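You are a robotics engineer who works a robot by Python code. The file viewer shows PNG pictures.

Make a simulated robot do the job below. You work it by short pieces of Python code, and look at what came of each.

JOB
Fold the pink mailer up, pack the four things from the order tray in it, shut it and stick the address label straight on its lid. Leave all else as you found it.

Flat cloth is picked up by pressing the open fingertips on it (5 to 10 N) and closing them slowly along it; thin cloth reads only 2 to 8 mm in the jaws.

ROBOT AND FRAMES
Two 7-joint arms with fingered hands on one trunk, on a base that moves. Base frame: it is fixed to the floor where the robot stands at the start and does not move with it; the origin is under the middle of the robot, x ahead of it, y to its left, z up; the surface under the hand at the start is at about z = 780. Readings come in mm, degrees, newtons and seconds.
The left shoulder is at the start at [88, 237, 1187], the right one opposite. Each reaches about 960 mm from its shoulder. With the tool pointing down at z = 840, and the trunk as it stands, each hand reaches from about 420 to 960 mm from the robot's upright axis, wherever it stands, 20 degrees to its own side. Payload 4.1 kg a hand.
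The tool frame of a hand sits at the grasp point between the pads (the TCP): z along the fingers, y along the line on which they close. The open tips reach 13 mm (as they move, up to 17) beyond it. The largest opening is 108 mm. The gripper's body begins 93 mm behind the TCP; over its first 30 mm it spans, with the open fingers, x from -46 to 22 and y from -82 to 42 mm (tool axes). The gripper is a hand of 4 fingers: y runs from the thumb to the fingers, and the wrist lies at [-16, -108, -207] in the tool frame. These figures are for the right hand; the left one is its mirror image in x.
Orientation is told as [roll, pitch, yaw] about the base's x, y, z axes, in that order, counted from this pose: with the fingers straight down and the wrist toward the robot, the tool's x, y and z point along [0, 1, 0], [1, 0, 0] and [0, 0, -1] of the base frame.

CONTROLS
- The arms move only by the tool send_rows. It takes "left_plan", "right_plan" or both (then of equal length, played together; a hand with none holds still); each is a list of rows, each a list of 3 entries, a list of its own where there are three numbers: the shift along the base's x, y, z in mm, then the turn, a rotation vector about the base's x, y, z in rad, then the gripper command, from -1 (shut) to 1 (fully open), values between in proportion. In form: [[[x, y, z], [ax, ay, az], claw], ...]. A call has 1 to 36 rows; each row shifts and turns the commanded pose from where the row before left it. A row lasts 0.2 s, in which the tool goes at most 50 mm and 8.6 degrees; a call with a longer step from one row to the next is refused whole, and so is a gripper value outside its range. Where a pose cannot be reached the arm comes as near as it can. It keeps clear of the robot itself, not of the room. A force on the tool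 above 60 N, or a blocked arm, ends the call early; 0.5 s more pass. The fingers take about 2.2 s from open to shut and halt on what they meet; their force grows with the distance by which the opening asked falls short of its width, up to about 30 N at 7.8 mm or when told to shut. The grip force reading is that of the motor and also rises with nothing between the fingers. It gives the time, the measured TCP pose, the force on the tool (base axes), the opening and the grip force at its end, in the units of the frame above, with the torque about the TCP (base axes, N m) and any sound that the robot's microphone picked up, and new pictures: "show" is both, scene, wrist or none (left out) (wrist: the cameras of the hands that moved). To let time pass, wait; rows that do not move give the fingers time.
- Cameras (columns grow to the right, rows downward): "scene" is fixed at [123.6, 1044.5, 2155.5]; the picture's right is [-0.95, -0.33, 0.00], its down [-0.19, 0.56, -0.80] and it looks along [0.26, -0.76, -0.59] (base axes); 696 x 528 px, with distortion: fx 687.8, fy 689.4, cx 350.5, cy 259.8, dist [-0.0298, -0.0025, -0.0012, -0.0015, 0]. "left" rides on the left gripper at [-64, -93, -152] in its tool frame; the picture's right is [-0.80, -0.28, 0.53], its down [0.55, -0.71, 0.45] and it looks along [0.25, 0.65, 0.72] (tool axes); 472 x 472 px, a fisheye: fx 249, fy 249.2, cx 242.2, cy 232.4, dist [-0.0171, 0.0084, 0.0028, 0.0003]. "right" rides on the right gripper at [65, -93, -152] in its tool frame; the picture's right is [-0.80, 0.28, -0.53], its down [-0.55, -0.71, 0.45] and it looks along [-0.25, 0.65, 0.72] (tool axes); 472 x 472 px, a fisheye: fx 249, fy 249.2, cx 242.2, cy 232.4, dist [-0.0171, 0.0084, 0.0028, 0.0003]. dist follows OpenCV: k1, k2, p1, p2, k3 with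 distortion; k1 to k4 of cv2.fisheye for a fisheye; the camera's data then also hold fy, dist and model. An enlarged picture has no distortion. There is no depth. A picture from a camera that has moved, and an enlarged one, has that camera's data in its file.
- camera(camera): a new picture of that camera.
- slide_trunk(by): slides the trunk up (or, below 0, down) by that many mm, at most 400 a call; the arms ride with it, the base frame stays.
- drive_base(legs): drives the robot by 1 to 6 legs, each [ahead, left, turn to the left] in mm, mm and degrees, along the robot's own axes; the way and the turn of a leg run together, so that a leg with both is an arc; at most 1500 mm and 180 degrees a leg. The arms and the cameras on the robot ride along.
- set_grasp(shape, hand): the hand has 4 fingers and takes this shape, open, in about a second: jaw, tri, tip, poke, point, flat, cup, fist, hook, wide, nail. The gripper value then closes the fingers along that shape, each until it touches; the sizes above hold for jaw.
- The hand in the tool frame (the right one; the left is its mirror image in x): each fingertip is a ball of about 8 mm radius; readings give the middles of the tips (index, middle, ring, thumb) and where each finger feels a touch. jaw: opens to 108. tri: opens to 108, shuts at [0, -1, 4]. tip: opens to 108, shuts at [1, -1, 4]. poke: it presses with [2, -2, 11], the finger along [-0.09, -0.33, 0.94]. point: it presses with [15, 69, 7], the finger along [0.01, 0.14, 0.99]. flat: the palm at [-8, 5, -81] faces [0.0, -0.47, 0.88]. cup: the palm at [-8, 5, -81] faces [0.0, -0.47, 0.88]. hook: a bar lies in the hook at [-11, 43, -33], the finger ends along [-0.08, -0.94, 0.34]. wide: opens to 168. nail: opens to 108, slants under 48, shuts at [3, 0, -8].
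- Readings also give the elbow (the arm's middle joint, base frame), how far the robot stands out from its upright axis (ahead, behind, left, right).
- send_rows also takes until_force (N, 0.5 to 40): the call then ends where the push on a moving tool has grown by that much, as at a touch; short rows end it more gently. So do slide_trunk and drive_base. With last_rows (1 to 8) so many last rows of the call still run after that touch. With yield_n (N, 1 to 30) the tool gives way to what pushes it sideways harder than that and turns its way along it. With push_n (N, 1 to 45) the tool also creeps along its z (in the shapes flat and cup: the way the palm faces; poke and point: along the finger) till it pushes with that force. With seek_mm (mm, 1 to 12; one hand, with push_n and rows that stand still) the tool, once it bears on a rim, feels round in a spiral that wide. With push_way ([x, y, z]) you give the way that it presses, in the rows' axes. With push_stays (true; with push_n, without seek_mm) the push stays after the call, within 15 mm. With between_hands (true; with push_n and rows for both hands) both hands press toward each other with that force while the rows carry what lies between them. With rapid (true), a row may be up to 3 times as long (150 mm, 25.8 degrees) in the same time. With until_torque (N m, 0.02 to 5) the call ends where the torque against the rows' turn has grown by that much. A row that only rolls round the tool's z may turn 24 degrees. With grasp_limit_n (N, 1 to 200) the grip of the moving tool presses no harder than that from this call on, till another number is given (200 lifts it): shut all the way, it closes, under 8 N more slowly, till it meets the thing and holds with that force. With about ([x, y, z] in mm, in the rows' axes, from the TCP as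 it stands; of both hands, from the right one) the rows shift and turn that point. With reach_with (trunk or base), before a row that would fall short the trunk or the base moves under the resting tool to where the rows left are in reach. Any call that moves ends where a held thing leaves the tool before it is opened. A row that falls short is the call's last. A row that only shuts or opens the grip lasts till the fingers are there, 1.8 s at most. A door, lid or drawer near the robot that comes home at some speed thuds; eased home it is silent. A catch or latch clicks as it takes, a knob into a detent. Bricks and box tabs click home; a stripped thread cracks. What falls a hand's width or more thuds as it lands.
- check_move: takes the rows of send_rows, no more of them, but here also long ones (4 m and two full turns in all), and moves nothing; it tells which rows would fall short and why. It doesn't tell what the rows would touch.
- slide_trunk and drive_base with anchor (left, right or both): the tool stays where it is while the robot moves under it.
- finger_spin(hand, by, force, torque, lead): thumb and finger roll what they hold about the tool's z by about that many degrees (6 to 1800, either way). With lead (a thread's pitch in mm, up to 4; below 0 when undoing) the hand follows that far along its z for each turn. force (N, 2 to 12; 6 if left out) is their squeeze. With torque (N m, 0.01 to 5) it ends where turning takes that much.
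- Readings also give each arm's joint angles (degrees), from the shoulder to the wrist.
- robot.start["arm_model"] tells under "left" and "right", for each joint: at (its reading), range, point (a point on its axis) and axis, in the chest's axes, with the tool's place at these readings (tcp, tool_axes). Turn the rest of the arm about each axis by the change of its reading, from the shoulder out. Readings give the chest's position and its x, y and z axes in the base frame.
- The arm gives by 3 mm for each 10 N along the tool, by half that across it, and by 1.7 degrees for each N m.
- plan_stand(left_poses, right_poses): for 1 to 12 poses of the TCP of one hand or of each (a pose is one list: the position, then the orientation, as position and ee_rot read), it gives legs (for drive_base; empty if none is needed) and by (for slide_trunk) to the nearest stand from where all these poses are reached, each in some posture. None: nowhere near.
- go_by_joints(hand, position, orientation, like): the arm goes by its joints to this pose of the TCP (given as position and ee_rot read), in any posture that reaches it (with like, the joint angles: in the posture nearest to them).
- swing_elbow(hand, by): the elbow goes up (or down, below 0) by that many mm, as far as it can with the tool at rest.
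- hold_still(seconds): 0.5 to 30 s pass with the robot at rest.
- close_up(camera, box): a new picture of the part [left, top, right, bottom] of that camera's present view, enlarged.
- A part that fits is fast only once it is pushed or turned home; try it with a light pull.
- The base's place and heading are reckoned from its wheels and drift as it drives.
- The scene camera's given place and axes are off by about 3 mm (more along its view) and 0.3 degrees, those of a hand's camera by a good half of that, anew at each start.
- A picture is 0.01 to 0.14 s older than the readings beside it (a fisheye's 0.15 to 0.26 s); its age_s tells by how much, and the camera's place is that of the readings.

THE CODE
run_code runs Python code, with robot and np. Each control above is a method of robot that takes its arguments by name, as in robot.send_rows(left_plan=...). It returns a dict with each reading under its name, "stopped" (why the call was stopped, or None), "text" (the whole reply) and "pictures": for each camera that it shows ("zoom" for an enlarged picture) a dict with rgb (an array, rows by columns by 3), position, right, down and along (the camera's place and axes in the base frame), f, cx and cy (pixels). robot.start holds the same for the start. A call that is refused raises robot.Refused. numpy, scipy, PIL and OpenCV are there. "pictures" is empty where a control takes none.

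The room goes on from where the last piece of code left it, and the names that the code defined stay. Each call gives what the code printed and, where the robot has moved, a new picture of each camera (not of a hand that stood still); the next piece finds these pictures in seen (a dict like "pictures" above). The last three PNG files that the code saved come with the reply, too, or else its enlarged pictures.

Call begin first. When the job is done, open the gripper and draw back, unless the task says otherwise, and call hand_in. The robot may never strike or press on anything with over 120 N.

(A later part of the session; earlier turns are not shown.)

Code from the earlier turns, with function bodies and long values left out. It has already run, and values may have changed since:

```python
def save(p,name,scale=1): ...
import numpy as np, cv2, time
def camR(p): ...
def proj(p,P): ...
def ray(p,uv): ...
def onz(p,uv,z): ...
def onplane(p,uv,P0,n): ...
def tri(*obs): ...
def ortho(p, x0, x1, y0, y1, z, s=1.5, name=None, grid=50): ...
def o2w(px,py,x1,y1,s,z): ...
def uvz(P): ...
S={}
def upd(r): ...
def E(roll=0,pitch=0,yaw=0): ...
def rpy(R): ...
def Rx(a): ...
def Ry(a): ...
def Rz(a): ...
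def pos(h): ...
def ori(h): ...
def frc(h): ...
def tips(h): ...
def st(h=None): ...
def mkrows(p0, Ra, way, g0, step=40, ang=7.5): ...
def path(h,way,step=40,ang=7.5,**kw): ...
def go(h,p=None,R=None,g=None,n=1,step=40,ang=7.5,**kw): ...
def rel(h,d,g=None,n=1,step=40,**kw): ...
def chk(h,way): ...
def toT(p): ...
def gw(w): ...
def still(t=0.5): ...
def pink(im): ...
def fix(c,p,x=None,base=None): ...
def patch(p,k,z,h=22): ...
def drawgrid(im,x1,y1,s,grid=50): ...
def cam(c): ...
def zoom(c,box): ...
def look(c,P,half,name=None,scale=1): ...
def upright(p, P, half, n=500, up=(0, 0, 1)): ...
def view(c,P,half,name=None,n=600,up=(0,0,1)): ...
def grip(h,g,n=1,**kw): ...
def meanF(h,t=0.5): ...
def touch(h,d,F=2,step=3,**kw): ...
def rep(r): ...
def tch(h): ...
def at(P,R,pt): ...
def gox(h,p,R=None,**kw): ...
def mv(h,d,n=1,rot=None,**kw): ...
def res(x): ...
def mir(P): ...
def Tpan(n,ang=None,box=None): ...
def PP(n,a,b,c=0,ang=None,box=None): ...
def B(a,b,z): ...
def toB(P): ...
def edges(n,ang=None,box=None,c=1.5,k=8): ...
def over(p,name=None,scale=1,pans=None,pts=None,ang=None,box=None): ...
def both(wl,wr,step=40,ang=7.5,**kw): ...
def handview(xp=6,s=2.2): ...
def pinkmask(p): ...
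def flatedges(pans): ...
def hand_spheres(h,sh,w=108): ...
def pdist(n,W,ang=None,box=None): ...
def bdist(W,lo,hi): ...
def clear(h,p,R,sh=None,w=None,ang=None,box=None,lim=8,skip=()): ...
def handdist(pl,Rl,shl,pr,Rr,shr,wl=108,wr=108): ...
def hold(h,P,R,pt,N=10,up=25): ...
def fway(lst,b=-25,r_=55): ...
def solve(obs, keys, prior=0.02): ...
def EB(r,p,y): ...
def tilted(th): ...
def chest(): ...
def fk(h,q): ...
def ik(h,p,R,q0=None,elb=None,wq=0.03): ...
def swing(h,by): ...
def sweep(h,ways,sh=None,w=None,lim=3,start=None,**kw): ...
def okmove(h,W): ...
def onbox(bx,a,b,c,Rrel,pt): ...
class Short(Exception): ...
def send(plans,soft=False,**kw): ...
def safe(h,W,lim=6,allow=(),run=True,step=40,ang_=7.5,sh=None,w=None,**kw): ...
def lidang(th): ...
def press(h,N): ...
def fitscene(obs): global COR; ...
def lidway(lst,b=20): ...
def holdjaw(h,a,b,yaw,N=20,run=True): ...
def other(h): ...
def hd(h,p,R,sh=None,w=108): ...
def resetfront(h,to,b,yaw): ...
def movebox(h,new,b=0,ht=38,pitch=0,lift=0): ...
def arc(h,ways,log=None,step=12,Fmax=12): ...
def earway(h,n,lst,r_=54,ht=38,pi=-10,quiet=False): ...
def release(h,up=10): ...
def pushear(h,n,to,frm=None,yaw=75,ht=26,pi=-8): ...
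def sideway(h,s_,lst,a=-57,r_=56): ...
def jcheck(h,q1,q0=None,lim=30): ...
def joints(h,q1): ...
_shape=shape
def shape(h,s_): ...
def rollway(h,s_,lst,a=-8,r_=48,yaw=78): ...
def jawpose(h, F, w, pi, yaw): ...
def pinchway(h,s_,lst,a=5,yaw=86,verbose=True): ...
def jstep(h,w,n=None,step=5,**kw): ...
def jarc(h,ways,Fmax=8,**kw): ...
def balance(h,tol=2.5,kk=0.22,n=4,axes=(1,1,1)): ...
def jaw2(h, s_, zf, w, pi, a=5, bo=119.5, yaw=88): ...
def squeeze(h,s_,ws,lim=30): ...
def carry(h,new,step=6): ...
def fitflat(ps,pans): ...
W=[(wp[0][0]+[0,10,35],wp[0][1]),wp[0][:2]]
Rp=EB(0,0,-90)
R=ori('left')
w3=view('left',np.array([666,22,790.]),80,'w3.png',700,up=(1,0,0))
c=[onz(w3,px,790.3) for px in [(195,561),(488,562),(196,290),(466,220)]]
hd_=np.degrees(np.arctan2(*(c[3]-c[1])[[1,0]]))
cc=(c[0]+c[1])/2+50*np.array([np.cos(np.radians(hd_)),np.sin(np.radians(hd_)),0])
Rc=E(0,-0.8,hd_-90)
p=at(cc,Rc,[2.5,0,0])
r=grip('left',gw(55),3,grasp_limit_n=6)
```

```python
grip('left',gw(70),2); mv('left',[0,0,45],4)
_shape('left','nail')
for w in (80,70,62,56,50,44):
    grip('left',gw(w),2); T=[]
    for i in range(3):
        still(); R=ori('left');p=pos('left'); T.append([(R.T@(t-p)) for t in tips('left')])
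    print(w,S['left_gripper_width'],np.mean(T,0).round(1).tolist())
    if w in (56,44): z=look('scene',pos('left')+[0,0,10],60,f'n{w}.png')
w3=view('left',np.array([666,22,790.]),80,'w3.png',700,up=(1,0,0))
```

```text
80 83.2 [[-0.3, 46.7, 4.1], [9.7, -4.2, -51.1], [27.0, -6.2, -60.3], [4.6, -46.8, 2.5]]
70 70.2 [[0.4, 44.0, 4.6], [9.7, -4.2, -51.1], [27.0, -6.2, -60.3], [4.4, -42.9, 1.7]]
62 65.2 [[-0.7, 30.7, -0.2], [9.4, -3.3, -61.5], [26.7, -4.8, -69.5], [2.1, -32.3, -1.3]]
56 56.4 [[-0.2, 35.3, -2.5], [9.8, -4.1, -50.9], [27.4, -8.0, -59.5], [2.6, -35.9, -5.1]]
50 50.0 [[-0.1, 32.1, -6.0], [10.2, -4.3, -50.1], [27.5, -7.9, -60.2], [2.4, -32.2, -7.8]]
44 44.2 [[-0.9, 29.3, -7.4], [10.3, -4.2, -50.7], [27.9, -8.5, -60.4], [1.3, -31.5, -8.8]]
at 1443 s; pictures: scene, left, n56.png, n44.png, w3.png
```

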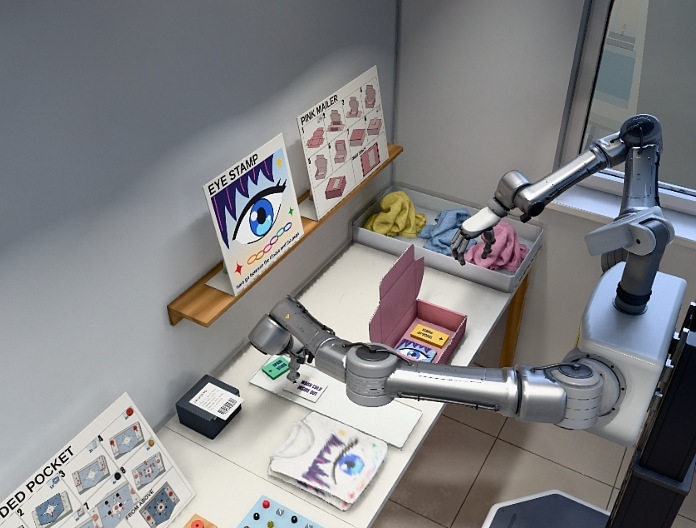

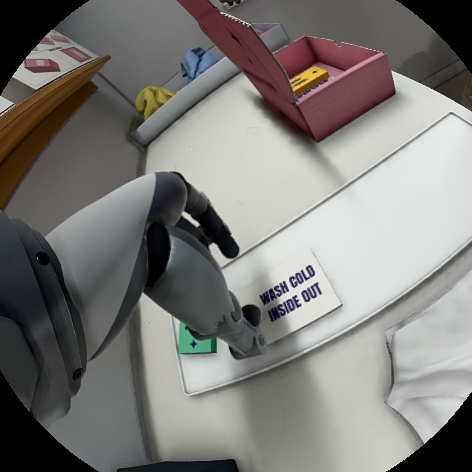

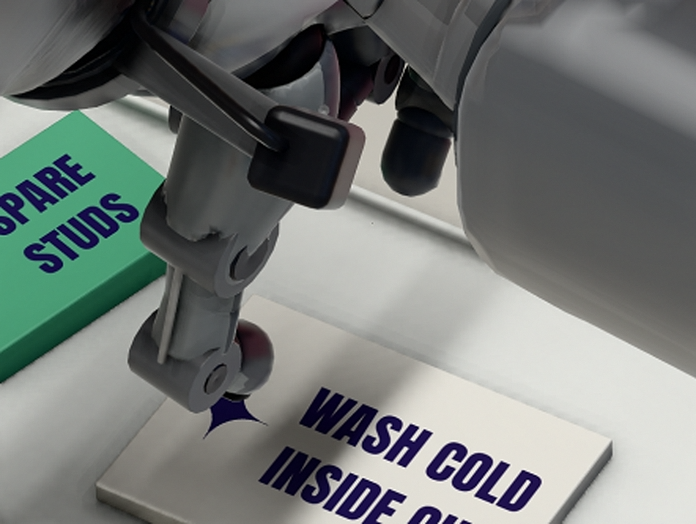

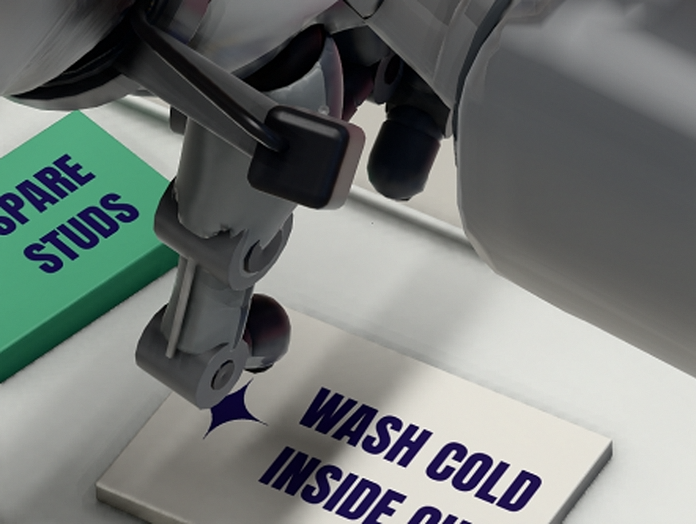

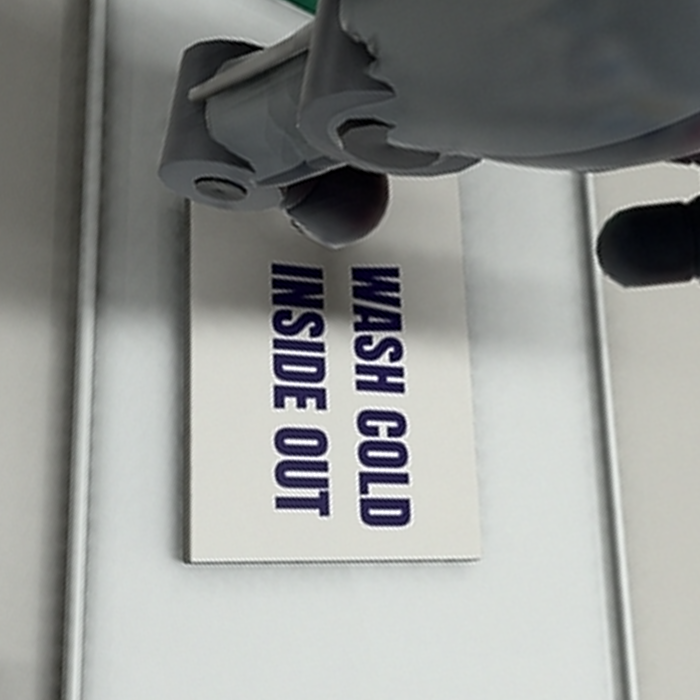

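```python
c=[onz(w3,px,790.3) for px in [(190,558),(481,557),(190,230),(459,180)]]; print(np.round(c,1))
hd_=np.degrees(np.arctan2(*((c[3]-c[1])+(c[2]-c[0]))[[1,0]])); cc=(c[0]+c[1])/2+50*np.array([np.cos(np.radians(hd_)),np.sin(np.radians(hd_)),0]); print(hd_,cc)
grip('left',gw(76),3)
Rc=E(0,-1.4,hd_-90); p=at(cc,Rc,[2,0,0]); p[2]=806
gox('left',p,Rc); print(tips('left'),S['left_gripper_width'])
r=touch('left',[0,0,-13.5],1.5,1.5); print(r['stopped'],pos('left'),tch('left'))
press('left',4); print(pos('left'),tips('left'))
```

```text
[[618.1  57.9 790.3]
 [620.4 -11.  790.3]
 [688.8  60.8 790.3]
 [713.5  -8.  790.3]]
2.0355473287161305 [669.23  25.24 790.3 ]
[[668.75 -19.38 802.08]
 [677.25  30.53 855.65]
 [694.68  35.76 865.18]
 [670.46  70.16 800.87]] 75.7
stopped in row 9 (left hand): the force on the tool changed by as much as was asked; the commanded pose now lies on the row's line, as far along as the tool got [669.31  24.32 796.5 ] {'T': [669.9, 75.2, 783.3]}
press 4.2 {'T': [668.8, 75.5, 783.2]}
[669.07  23.97 796.  ] [[670.77 -20.08 792.82]
 [679.08  29.62 846.62]
 [696.47  34.79 856.26]
 [672.64  69.46 791.96]]
at 1450 s; pictures: scene, left
```

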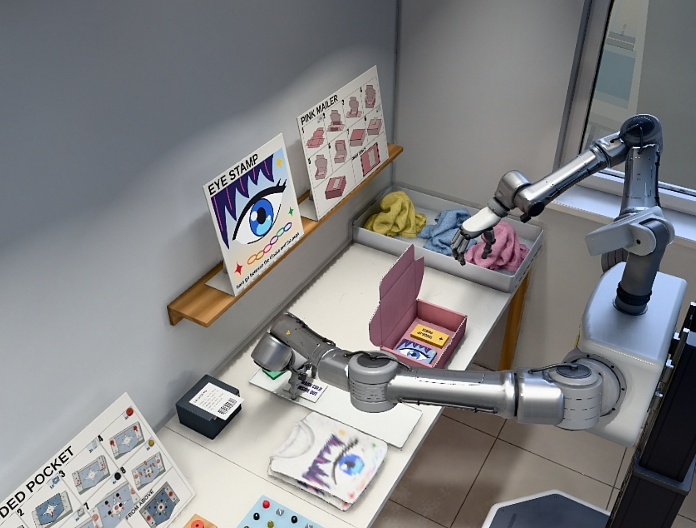

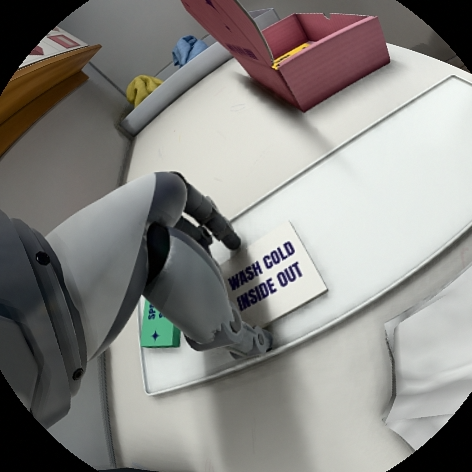

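```python
def tt(h='left'):
    R=ori(h);p=pos(h); return [(R.T@(t-p)).round(1).tolist() for t in tips(h)]
go('left',pos('left')+[0,0,-1.5],E(0,-0.6,hd_-90),n=2); print(meanF('left'),tch('left'))
r=grip('left',gw(20),3,grasp_limit_n=8,push_n=4); print(r['stopped'],meanF('left')); st('left'); print(tch('left'),tips('left'),tt())
z=look('scene',np.array([668,40,795.]),55,'w4.png')
```

```text
[ 0.96 -0.03  5.96] {'I': [666.0, -26.8, 785.6], 'T': [668.6, 74.8, 783.4]}
None [ 0.11 -1.09  3.17]
L p [668.7  23.1 795.8] rpy [  0.1  -0.7 -88.1] F [ 0.7 -1.2  3.1] w 58.7 gf 7.8 nail elb [ 366.  197. 1130.] q [ 78  37 -87  49 136 -60 -78]
{'I': [675.1, -13.2, 790.5], 'T': [674.0, 57.0, 789.3]} [[670.44 -13.16 797.24]
 [678.51  26.98 858.58]
 [695.31  29.82 865.48]
 [669.64  59.07 798.36]] [[0.5, 36.3, -1.0], [10.0, -2.8, -62.8], [26.9, -5.0, -69.7], [2.1, -35.9, -3.0]]
at 1454 s; pictures: scene, left, w4.png
```

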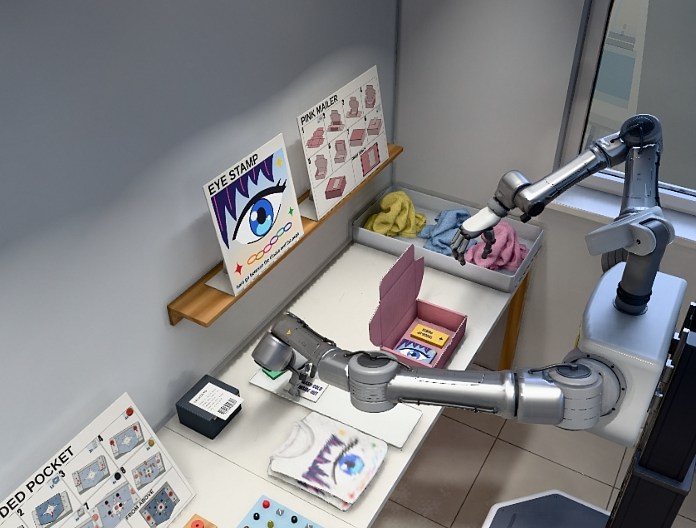

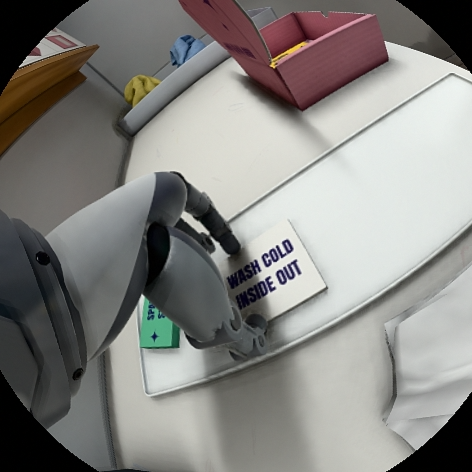

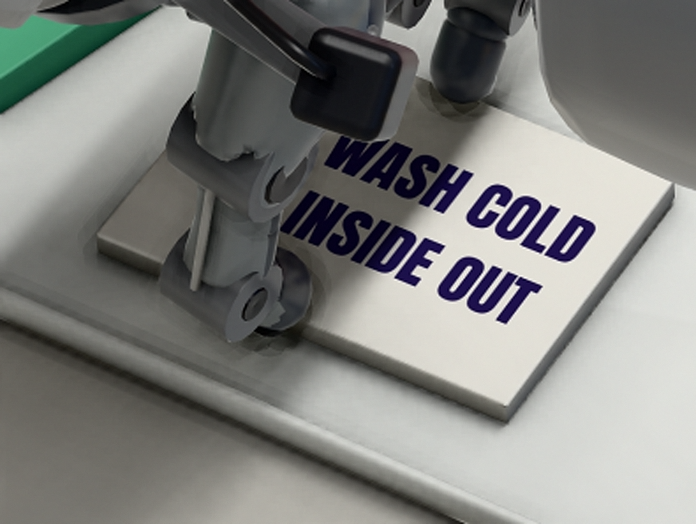

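```python
try:
    mv('left',[0,0,10],5); print(meanF('left',2)); st('left'); print(tch('left'),tips('left'))
    for d in ([-30,0,0],[0,-10,0],[30,5,0]): mv('left',d,2); print(S['left_gripper_width'],tch('left'),pos('left'))
except Short as e: print(e)
z=look('scene',np.array([668,40,795.]),60,'w4.png')
```

```text
[-0.03 -0.16 -0.12]
L p [668.   24.5 804.4] rpy [  0.1  -0.9 -88.1] F [-0.2  0.3 -0.1] w 58.7 gf 8.3 nail elb [ 363.  202. 1134.] q [ 79  38 -87  51 136 -60 -77]
{'I': [673.7, -10.4, 799.3], 'T': [674.6, 59.5, 797.5]} [[669.66 -11.79 805.97]
 [677.72  28.57 867.17]
 [694.52  31.44 874.06]
 [668.86  60.45 806.84]]
58.7 {'I': [643.5, -12.3, 797.6], 'T': [646.5, 59.0, 795.4]} [637.48  23.36 802.6 ]
58.7 {'I': [644.4, -21.6, 800.2], 'T': [647.1, 48.1, 798.6]} [638.52  13.07 804.8 ]
58.7 {'I': [673.6, -16.9, 799.1], 'T': [675.3, 53.3, 797.3]} [667.46  18.24 803.4 ]
at 1460 s; pictures: scene, left, w4.png
```

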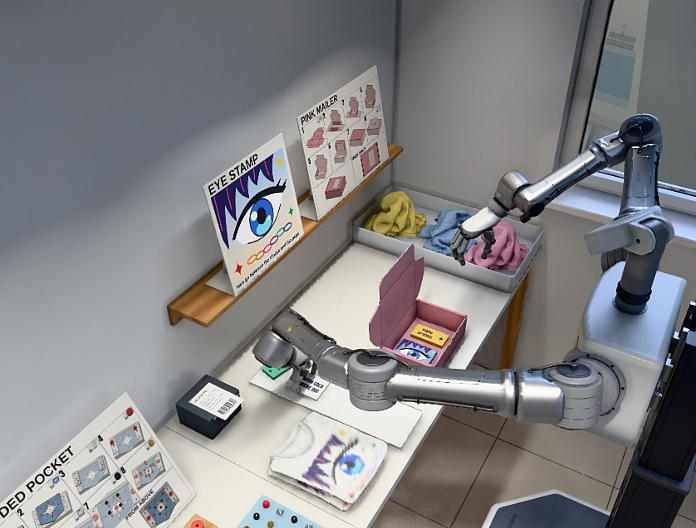

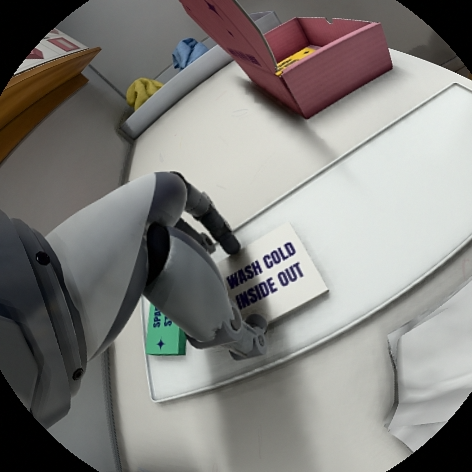

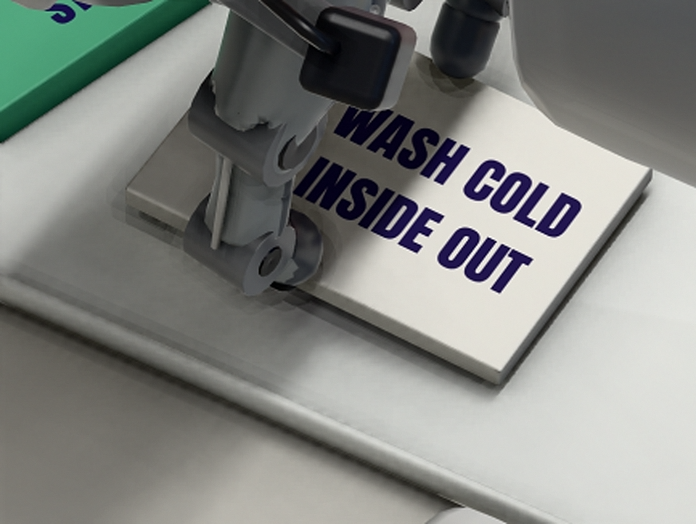

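```python
go('left',np.array([600,15,818.]),step=12); print(meanF('left',2),tch('left'))
go('left',np.array([470,10,818.]),step=20); print(meanF('left',1),tch('left')); st('left')
pr=view('right',pos('left')+[0,0,-8],80,'w4.png',700)
print(okmove('left',[(np.array([465,-90,818.]),Rp),(np.array([465,-90,880.]),Rp),(np.array([465,-233,880.]),Rp),(np.array([465,-233,810.]),Rp)]))
```

```text
[-0.05  0.03 -0.26] {'I': [604.5, -19.9, 812.2], 'T': [605.8, 50.2, 811.2]}
[-0.05 -0.08 -0.4 ] {'I': [476.2, -25.2, 814.1], 'T': [477.9, 44.8, 812.5]}
L p [470.3   9.7 818.7] rpy [  0.1  -0.9 -88.1] F [ 0.5 -0.2 -0.3] w 58.7 gf 8.3 nail elb [ 297.  315. 1242.] q [  91   61 -110  112  127  -24  -52]
(True, 'every row is in reach')
at 1467 s; pictures: scene, left, w4.png
```

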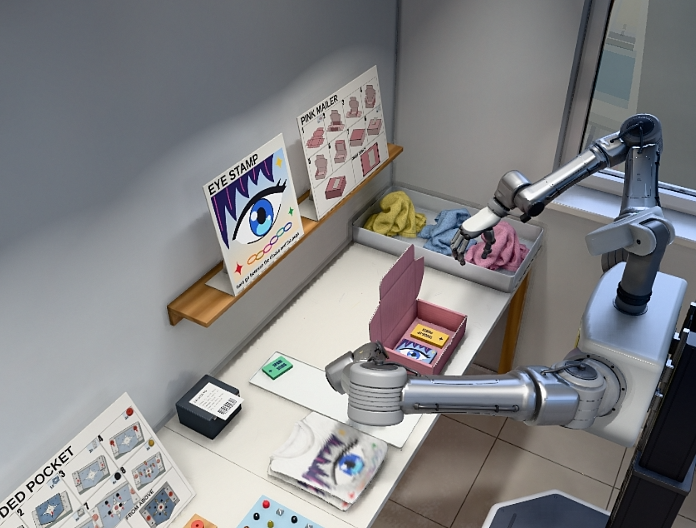

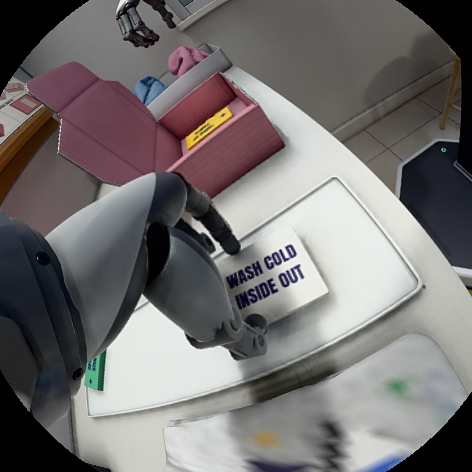

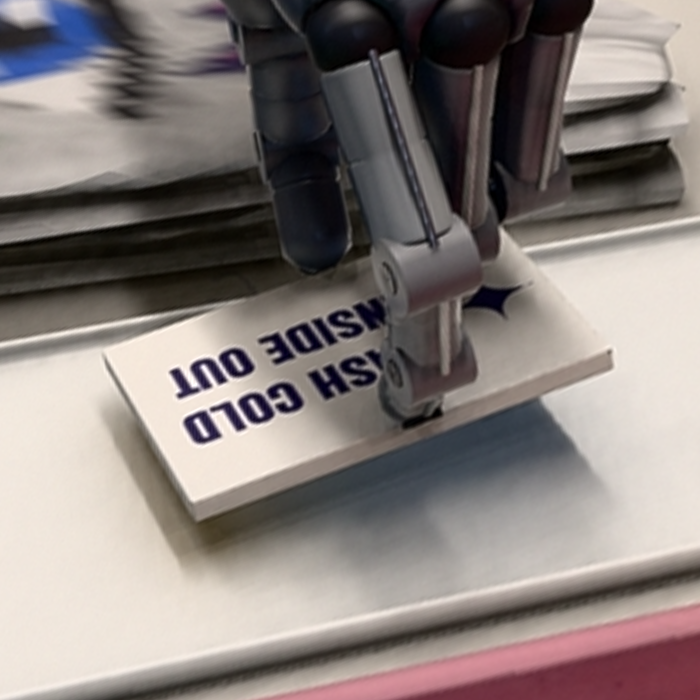

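```python
pC=at(B(9,37,0),Rp,[2,0,0])
path('left',[(np.array([pC[0],-75,822.]),Rp),(np.array([pC[0],-85,888.]),Rp),(np.r_[pC[:2],888],Rp)],step=15,ang=3)
print(tch('left')); gox('left',np.r_[pC[:2],875],Rp,step=10)
r=touch('left',[0,0,-48],1.5,4); print(r['stopped'],toB(pos('left')),tch('left'))
st('left'); still(); pl=cam('left'); save(pl,'l.png',2)
```

```text
{'I': [476.0, -268.8, 884.4], 'T': [479.9, -199.5, 884.6]}
None [ 5.48 38.98 47.9 ] {'I': [472.5, -267.8, 821.8], 'T': [474.1, -198.2, 822.5]}
L p [ 465.8 -232.5  827.9] rpy [ -0.2   0.2 -89.2] F [-1.  -0.3 -1.1] w 58.8 gf 8.0 nail elb [ 368.   81. 1294.] q [ 108   26 -121  104  126   -6  -25]
at 1476 s; pictures: scene, left, l.png
```

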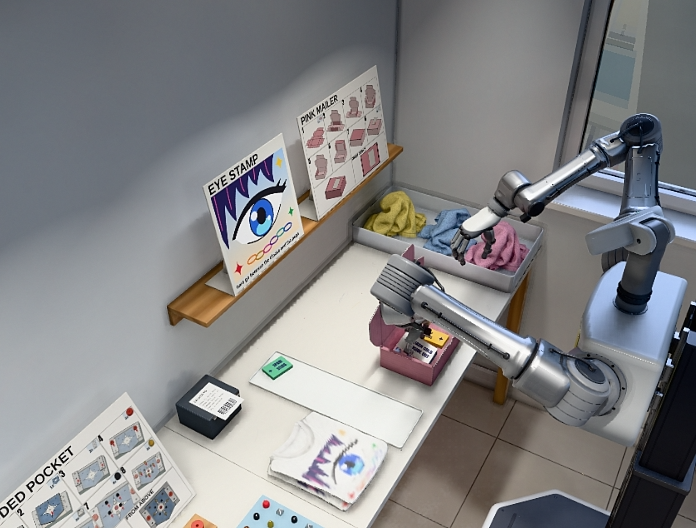

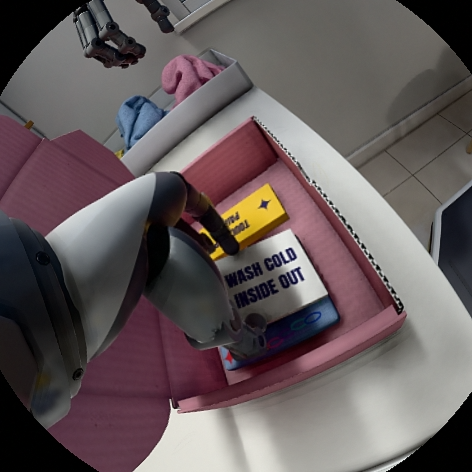

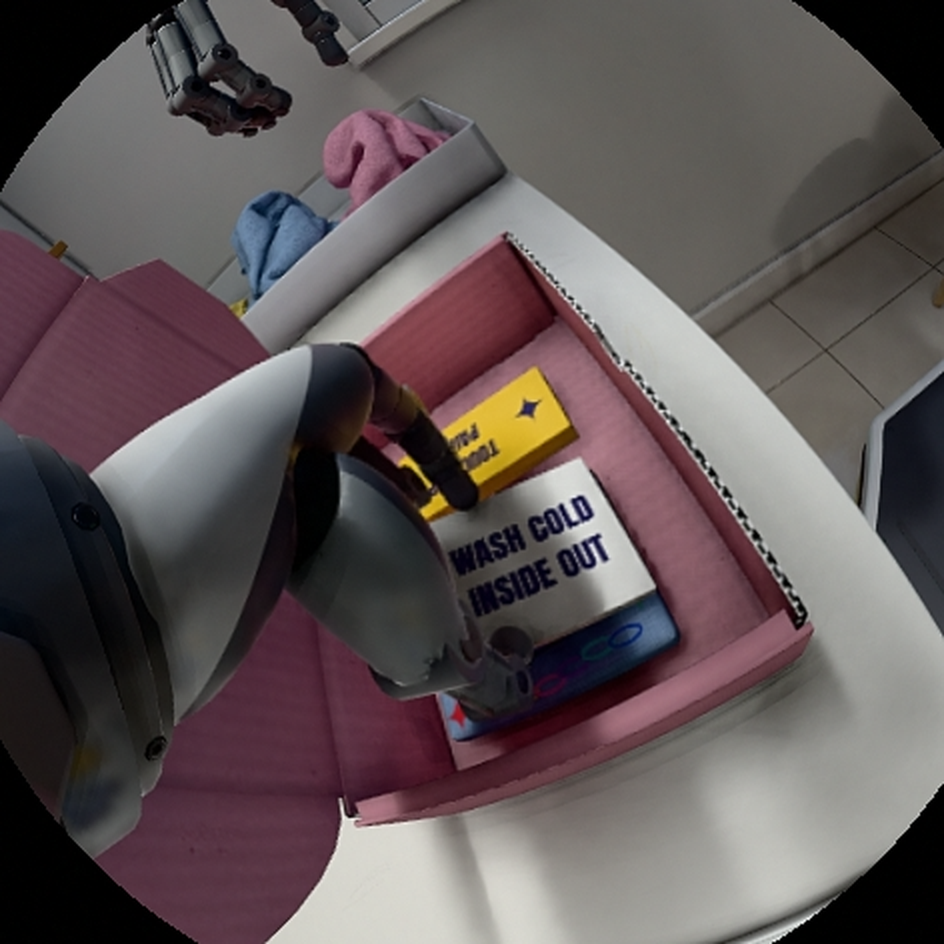

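```python
r=touch('left',[0,0,-22],1.5,1.5,soft=True); print(r['stopped'],pos('left'),tch('left'))
mv('left',[0,0,1.5],1)
grip('left',gw(66),2); print(tch('left')); mv('left',[0,0,20],4); mv('left',[0,0,70],4); still()
pl=cam('left'); save(pl,'l.png',2); st('left')
```

```text
STOPPED: stopped in row 7 (left hand): the held thing left the tool; the commanded pose is now the measured one
stopped in row 7 (left hand): the held thing left the tool; the commanded pose is now the measured one [ 464.36 -232.52  818.3 ] None
None
L p [ 464.3 -232.6  909.5] rpy [ -0.1   0.2 -89.2] F [-0.1  0.4  0.2] w 66.0 gf 0.1 nail elb [ 349.  109. 1340.] q [ 114   33 -115  108  128  -14  -23]
at 1484 s; pictures: scene, left, l.png
```

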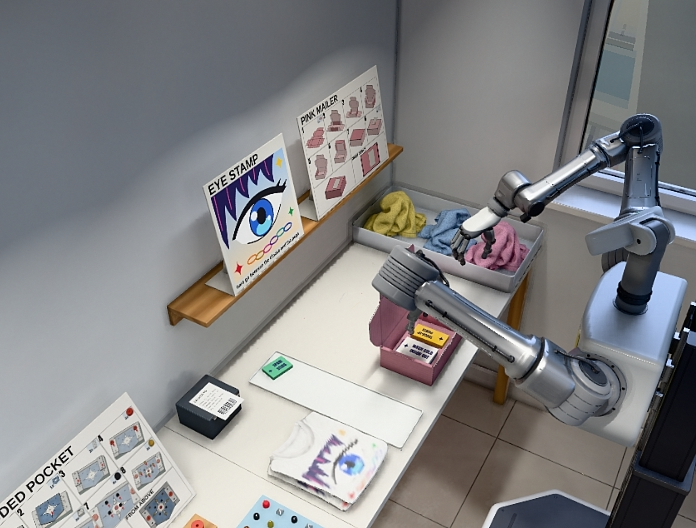

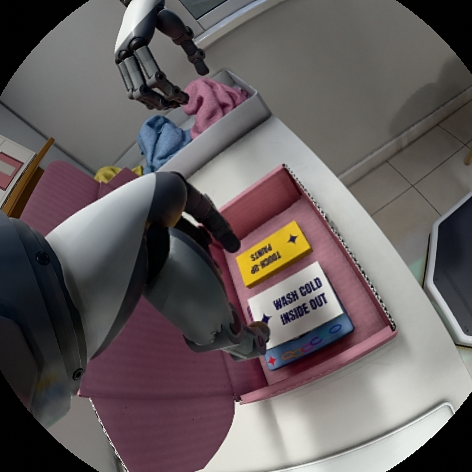

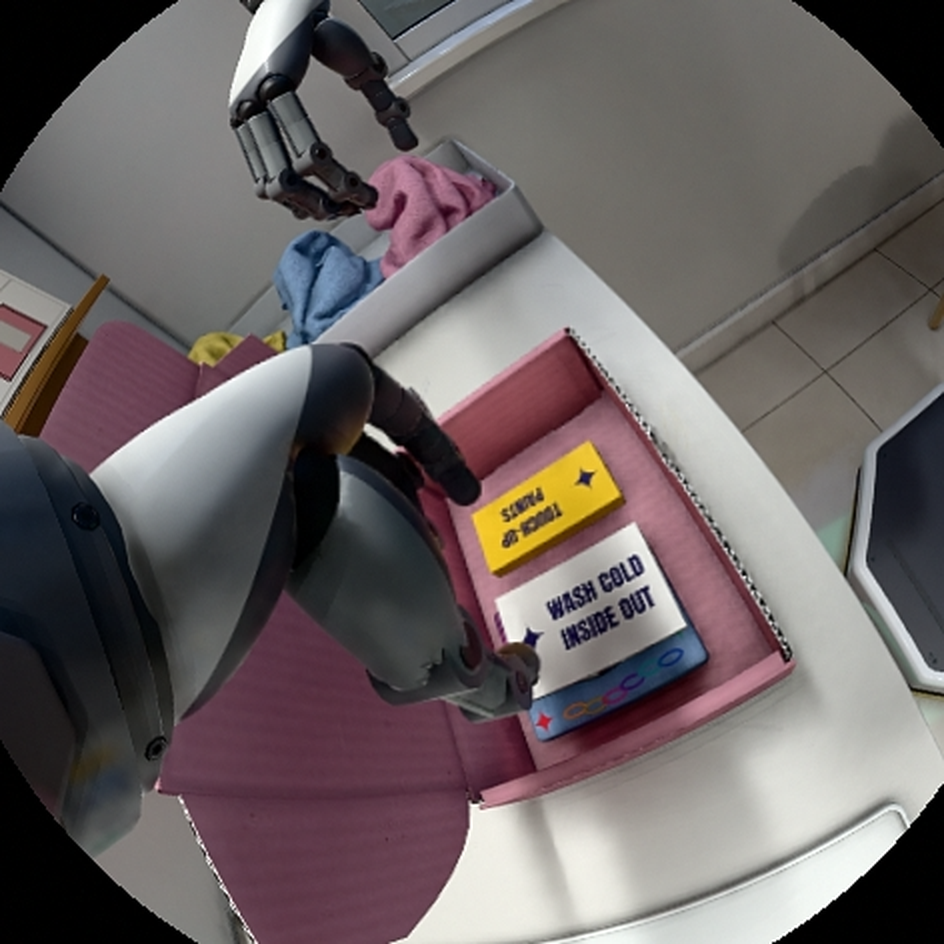

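```python
safe('left',[(np.array([465,-100,910.]),Rp),(np.array([560,10,890.]),E(0,0,-50))],sh='jaw',w=70)
_shape('left','tri'); grip('left',gw(60),3)
Rg=E(0,-0.8,-15); cG=np.array([774,4.4,0]); p=at(cG+[0,0,822],Rg,[-4,0,0])
W=[(np.array([700,10,860.]),Rg),(p,Rg)]
print(okmove('left',W+[(p-[0,0,28],Rg)]))
safe('left',W,sh='jaw',w=60); gox('left',p,Rg); still(); st('left'); print(tips('left'))
w3=view('left',np.array([774,4,793.]),70,'w3.png',800,up=(1,0,0))
z=look('scene',np.array([774,4,795.]),70,'w4.png')
```

```text
Traceback (most recent call last):
  File "code146", line 2, in <module>
    safe('left',[(np.array([465,-100,910.]),Rp),(np.array([560,10,890.]),E(0,0,-50))],sh='jaw',w=70)
    ~~~~^^^^^^^^^^^^^^^^^^^^^^^^^^^^^^^^^^^^^^^^^^^^^^^^^^^^^^^^^^^^^^^^^^^^^^^^^^^^^^^^^^^^^^^^^^^^
  File "code45", line 18, in safe
    if not o[0] or sw: raise Short(f'{o} {sw}')
                       ^^^^^^^^^^^^^^^^^^^^^^^^
Short: (True, 'every row is in reach') {'wL': ('R1', -7.5, 1)}
at 1484 s; pictures: scene
```

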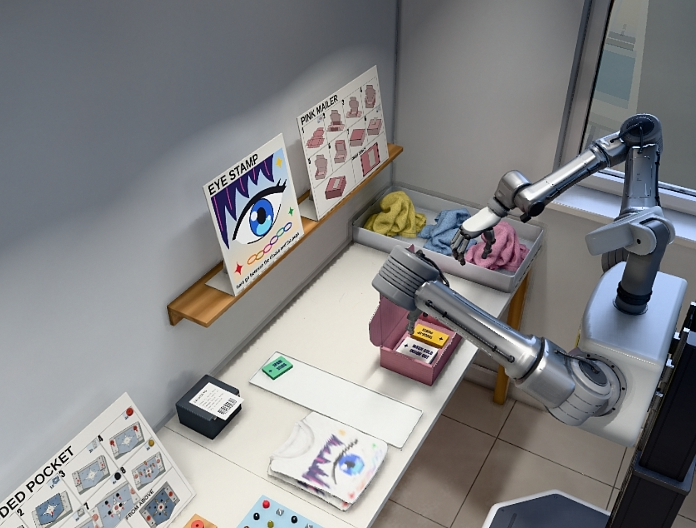

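```python
safe('left',[(np.array([465,20,910.]),Rp),(np.array([560,20,890.]),E(0,0,-50))],sh='jaw',w=70)
_shape('left','tri'); grip('left',gw(60),3)
Rg=E(0,-0.8,-15); cG=np.array([774,4.4,0]); p=at(cG+[0,0,822],Rg,[-4,0,0])
W=[(np.array([700,10,860.]),Rg),(p,Rg)]
print(okmove('left',W+[(p-[0,0,28],Rg)]))
safe('left',W,sh='jaw',w=60); gox('left',p,Rg); still(); st('left'); print(tips('left'))
w3=view('left',np.array([774,4,793.]),70,'w3.png',800,up=(1,0,0))
z=look('scene',np.array([774,4,795.]),70,'w4.png')
```

```text
(False, 'left hand would fall short: row 2, 3 (row 2: joint 3, 5 at its end (1 is at the shoulder); short by 46.0 mm and 13.0 degrees; another posture of the arm reaches the last pose; with reach_with the robot looks for a place from which the rows are in reach)')
Traceback (most recent call last):
  File "code147", line 7, in <module>
    safe('left',W,sh='jaw',w=60); gox('left',p,Rg); still(); st('left'); print(tips('left'))
    ~~~~^^^^^^^^^^^^^^^^^^^^^^^^
  File "code45", line 18, in safe
    if not o[0] or sw: raise Short(f'{o} {sw}')
                       ^^^^^^^^^^^^^^^^^^^^^^^^
Short: (False, 'left hand would fall short: row 2, 3 (row 2: joint 3, 5 at its end (1 is at the shoulder); short by 46.0 mm and 13.0 degrees; another posture of the arm reaches the last pose; with reach_with the robot looks for a place from which the rows are in reach)') {}
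at 1489 s; pictures: scene, left
```

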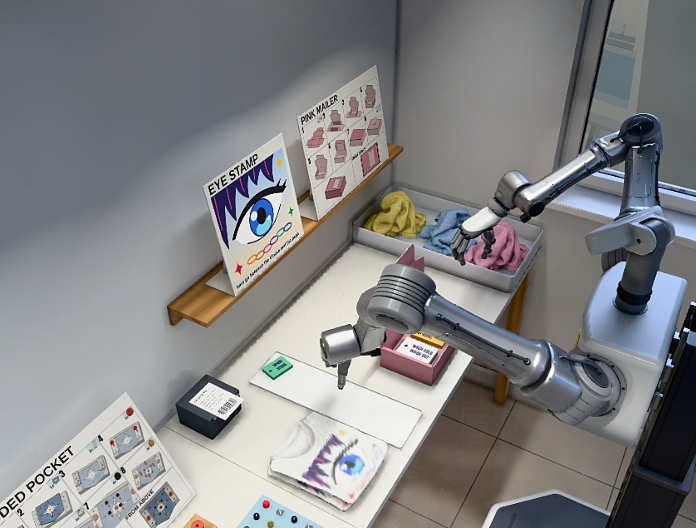

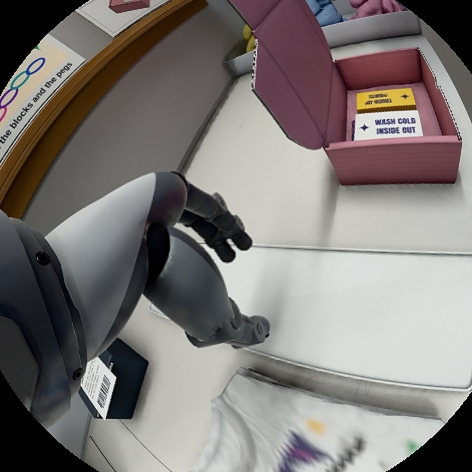

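```python
st('left')
print([(j['range']) for j in robot.start['arm_model']['left']['joints']] if 'joints' in robot.start['arm_model']['left'] else robot.start['arm_model']['left'])
```

```text
L p [560.9  20.  891.4] rpy [ -0.2  -0.3 -49.7] F [0.3 0.6 0.3] w 59.5 gf 0.2 tri elb [ 310.  203. 1370.] q [ 118   47 -143  110  130    4  -10]
{'at': [54.86, 35.78, -37.12, 116.34, 37.2, -105.94, 60.87], 'range': [[-66.0, 170.0], [-23.0, 147.0], [-147.0, 147.0], [2.0, 144.0], [-164.0, 164.0], [-115.0, 115.0], [-172.0, 172.0]], 'point': [[66.0, 166.8, 0.4], [83.7, 237.7, 9.2], [172.9, 291.1, -39.6], [400.4, 393.6, -142.4], [452.8, 308.2, -96.4], [544.5, 151.6, 51.0], [577.8, 151.6, 7.2]], 'axis': [[0.001, -0.9556, -0.2946], [0.573, -0.2409, 0.7834], [-0.7765, -0.4654, 0.4248], [-0.1366, -0.5338, -0.8345], [-0.2067, 0.8392, -0.5029], [-0.6946, -0.4879, -0.5287], [-0.6058, 0.0004, 0.7956]], 'slides': [False, False, False, False, False, False, False], 'tcp': [653.8, 135.3, -155.4], 'tool_axes': [[-0.0007, 1.0, -0.0011], [1.0, 0.0007, 0.005], [0.005, -0.0011, -1.0]]}
at 1489 s; pictures: none, as the robot has not moved
```

```python
r=rep(robot.swing_elbow(hand='left',by=-190)); st('left')
o=okmove('left',W+[(p-[0,0,28],Rg)]); print(o)
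if o[0]:
    safe('left',W,sh='jaw',w=60); gox('left',p,Rg); still(); st('left'); print(tips('left'))
    w3=view('left',np.array([774,4,793.]),70,'w3.png',800,up=(1,0,0))
    z=look('scene',np.array([774,4,795.]),70,'w4.png')
```

```text
extra {'left hand out of reach, approached as far as the arm can': 'row 1'}
L p [560.9  20.  891.4] rpy [ -0.3  -0.3 -49.7] F [-1.   0.2  0. ] w 59.6 gf 0.2 tri elb [ 310.  203. 1370.] q [ 118   47 -143  110  130    4  -10]
(False, 'left hand would fall short: row 2, 3 (row 2: joint 3, 5 at its end (1 is at the shoulder); short by 46.0 mm and 13.0 degrees; another posture of the arm reaches the last pose; with reach_with the robot looks for a place from which the rows are in reach)')
at 1490 s; pictures: scene
```

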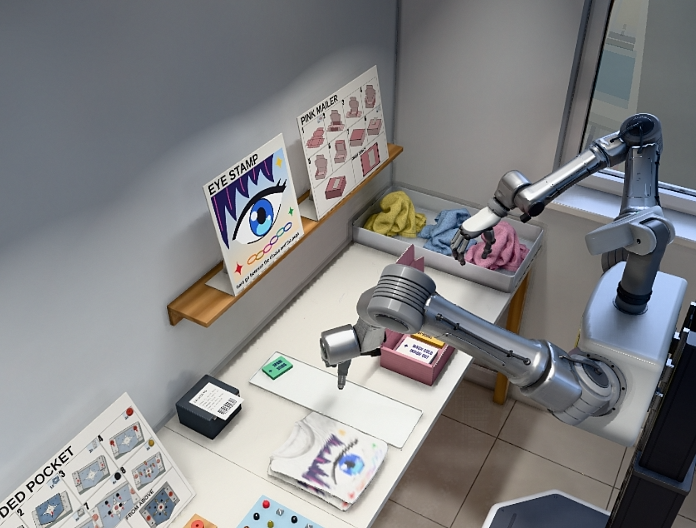

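```python
q,e,P=ik('left',np.array([640,50,900.]),Rg,q0=[70,45,-85,90,70,-60,20]); print(q.round(),e,P[3].round())
def jchk(h,q1,sh='jaw',w=108,lim=30):
    q0=np.array(S[h+'_joint angles'],float); worst={}; lo=np.full(3,1e9); hi=-lo; dm=1e9; T=[]
    for t in np.linspace(0,1,25):
        P,R=fk(h,q0+(np.array(q1)-q0)*t); lo=np.minimum(lo,P[2:].min(0)); hi=np.maximum(hi,P[2:].max(0)); T.append(P[-1])
        for a,b in clear(h,P[-1],R,sh,w,lim=lim).items():
            if a not in worst or b[1]<worst[a][1]: worst[a]=b
    return worst,lo.round(),hi.round(),np.round(T[::4])
print(jchk('left',q))
```

```text
[ 65.  57. -70. 103.  52. -57.  54.] 0.024607235626186986 [ 288.  330. 1117.]
({'wL': ('I1', -0.3), 'back': ('Itip', 29.8), 'beL': ('Itip', 30.0)}, array([ 80., -65., 855.]), array([ 640.,  330., 1371.]), array([[558.,  21., 893.],
       [534., -28., 867.],
       [527., -56., 857.],
       [539., -65., 856.],
       [566., -52., 864.],
       [603., -15., 879.],
       [640.,  50., 900.]]))
at 1490 s; pictures: none, as the robot has not moved
```

```python
safe('left',[(np.array([560,130,930.]),E(0,-5,-45))],sh='jaw',w=60); st('left')
q,e,P=ik('left',np.array([620,150,930.]),E(0,-5,-15),q0=[70,55,-80,95,70,-55,35]); print(q.round(),e,P[3].round())
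c=jchk('left',q); print(c)
if not c[0]:
    joints('left',q); st('left')
    print(okmove('left',W+[(p-[0,0,28],Rg)]))
```

```text
L p [559.5 129.8 928. ] rpy [  0.2  -4.9 -45.1] F [ 0.1 -0.7 -0.1] w 59.7 gf 0.1 tri elb [ 239.  323. 1351.] q [ 115   69 -136  111  125   -6  -16]
[ 64.  72. -71. 109.  55. -47.  50.] 0.01993668295693227 [ 222.  393. 1159.]
({}, array([ 60.,  82., 903.]), array([ 620.,  393., 1351.]), array([[558., 131., 931.],
       [554., 102., 915.],
       [556.,  86., 906.],
       [565.,  83., 903.],
       [581.,  91., 905.],
       [600., 113., 914.],
       [620., 150., 930.]]))
L p [619.1 150.  929.7] rpy [ -0.2  -4.9 -15. ] F [-0.3 -0.1 -0.5] w 59.7 gf 0.1 tri elb [ 220.  395. 1157.] q [ 63  73 -69 109  55 -48  49]
(True, 'every row is in reach')
at 1494 s; pictures: scene, left
```

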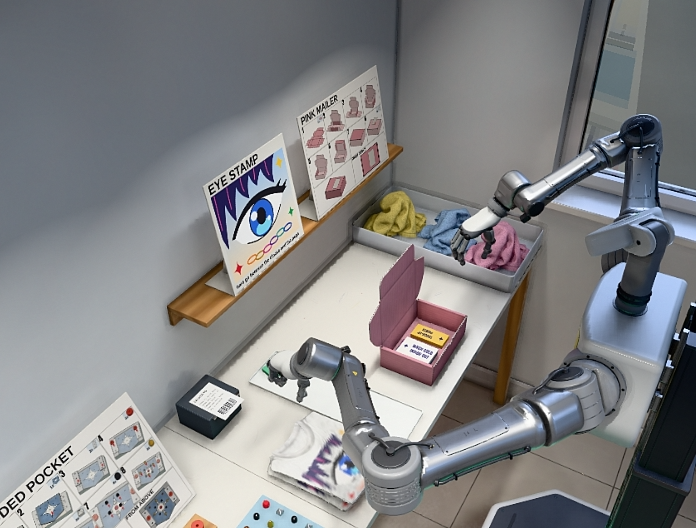

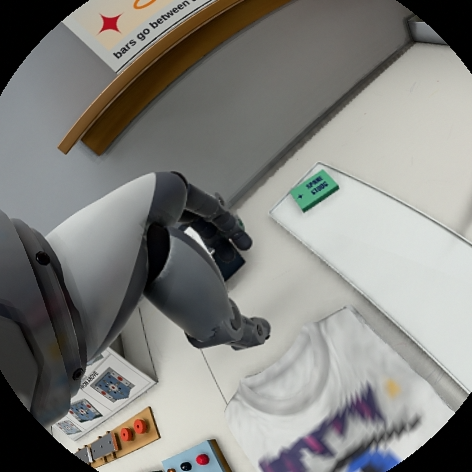

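```python
safe('left',W,sh='jaw',w=60); gox('left',p,Rg); still(); st('left'); print(tips('left'))
w3=view('left',np.array([774,4,793.]),70,'w3.png',800,up=(1,0,0))
z=look('scene',np.array([774,4,795.]),70,'w4.png')
```

```text
L p [774.1   7.5 824. ] rpy [ -0.2  -1.  -15. ] F [-0.1  0.3 -0.9] w 59.7 gf 0.0 tri elb [ 358.  193. 1085.] q [ 70  34 -74  62  60 -44  37]
[[807.8  -10.82 819.88]
 [813.84   5.99 821.15]
 [773.36  36.12 883.67]
 [738.22  20.87 820.32]]
at 1499 s; pictures: scene, left, w3.png, w4.png
```

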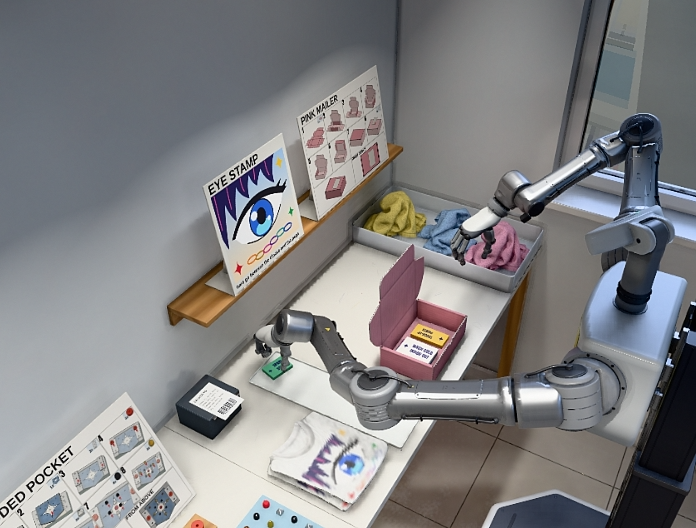

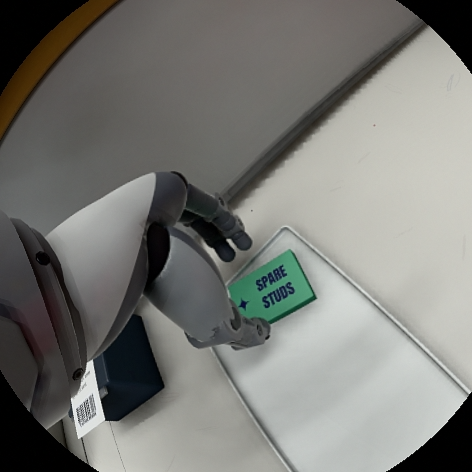

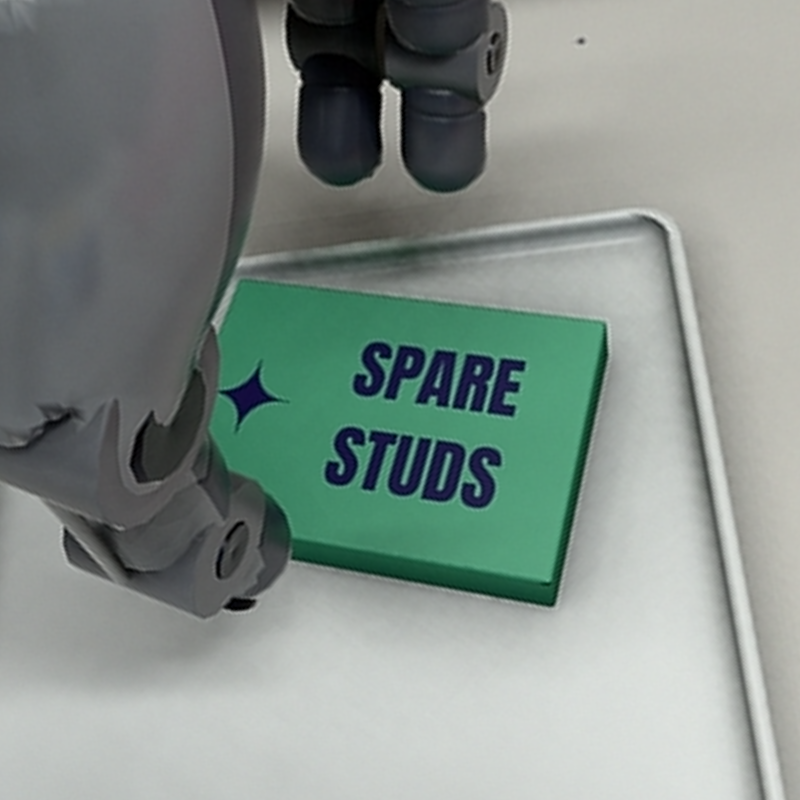

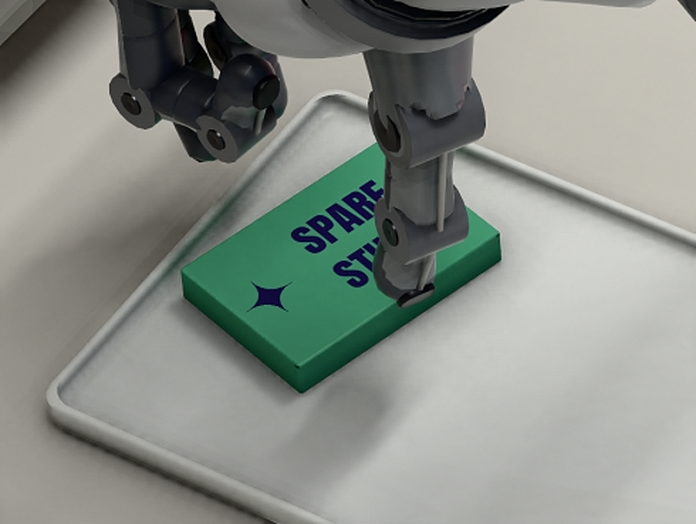

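```python
for nm,px,z in [('fl',(240,280),794),('fr',(606,322),794),('nr',(551,585),794),('nrb',(555,606),783.5),('rimtop',(400,243),790),('rimtop',(560,220),790),('rimfoot',(420,266),783.5),('rimfoot',(600,245),783.5)]:
    print(nm,onz(w3,px,z).round(1))
```

```text
fl [803.3  34.7 794. ]
fr [785.6 -32.7 794. ]
nr [737.1 -20.1 794. ]
nrb [737.8 -20.1 783.5]
rimtop [811.3   4.5 790. ]
rimtop [812.8 -26.3 790. ]
rimfoot [810.3   1.6 783.5]
rimfoot [810.9 -33.4 783.5]
at 1499 s; pictures: none, as the robot has not moved
```

```python
cG=np.array([770.2,7.3,0]); Rg=E(0,-0.6,-14.7)
grip('left',gw(56),2); print(tt())
p=at(cG+[0,0,810],Rg,[16,1,0]); gox('left',p,Rg); print(tips('left'))
r=touch('left',[0,0,-17],1.2,1.5); print(r['stopped'],pos('left'),tch('left'),tips('left'))
```

```text
[[-9.3, 35.7, 3.6], [8.4, 36.2, 3.3], [27.0, -7.3, -59.4], [2.2, -35.4, 2.1]]
[[797.28 -25.51 807.24]
 [802.13  -8.48 807.52]
 [763.55  20.66 869.42]
 [731.21   3.2  807.48]]
stopped in row 11 (left hand): the force on the tool changed by as much as was asked; the commanded pose now lies on the row's line, as far along as the tool got [763.01  -7.23 797.9 ] None [[795.35 -25.08 794.88]
 [800.21  -8.05 795.15]
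 [761.73  21.07 857.13]
 [729.28   3.63 795.24]]
at 1503 s; pictures: scene, left
```

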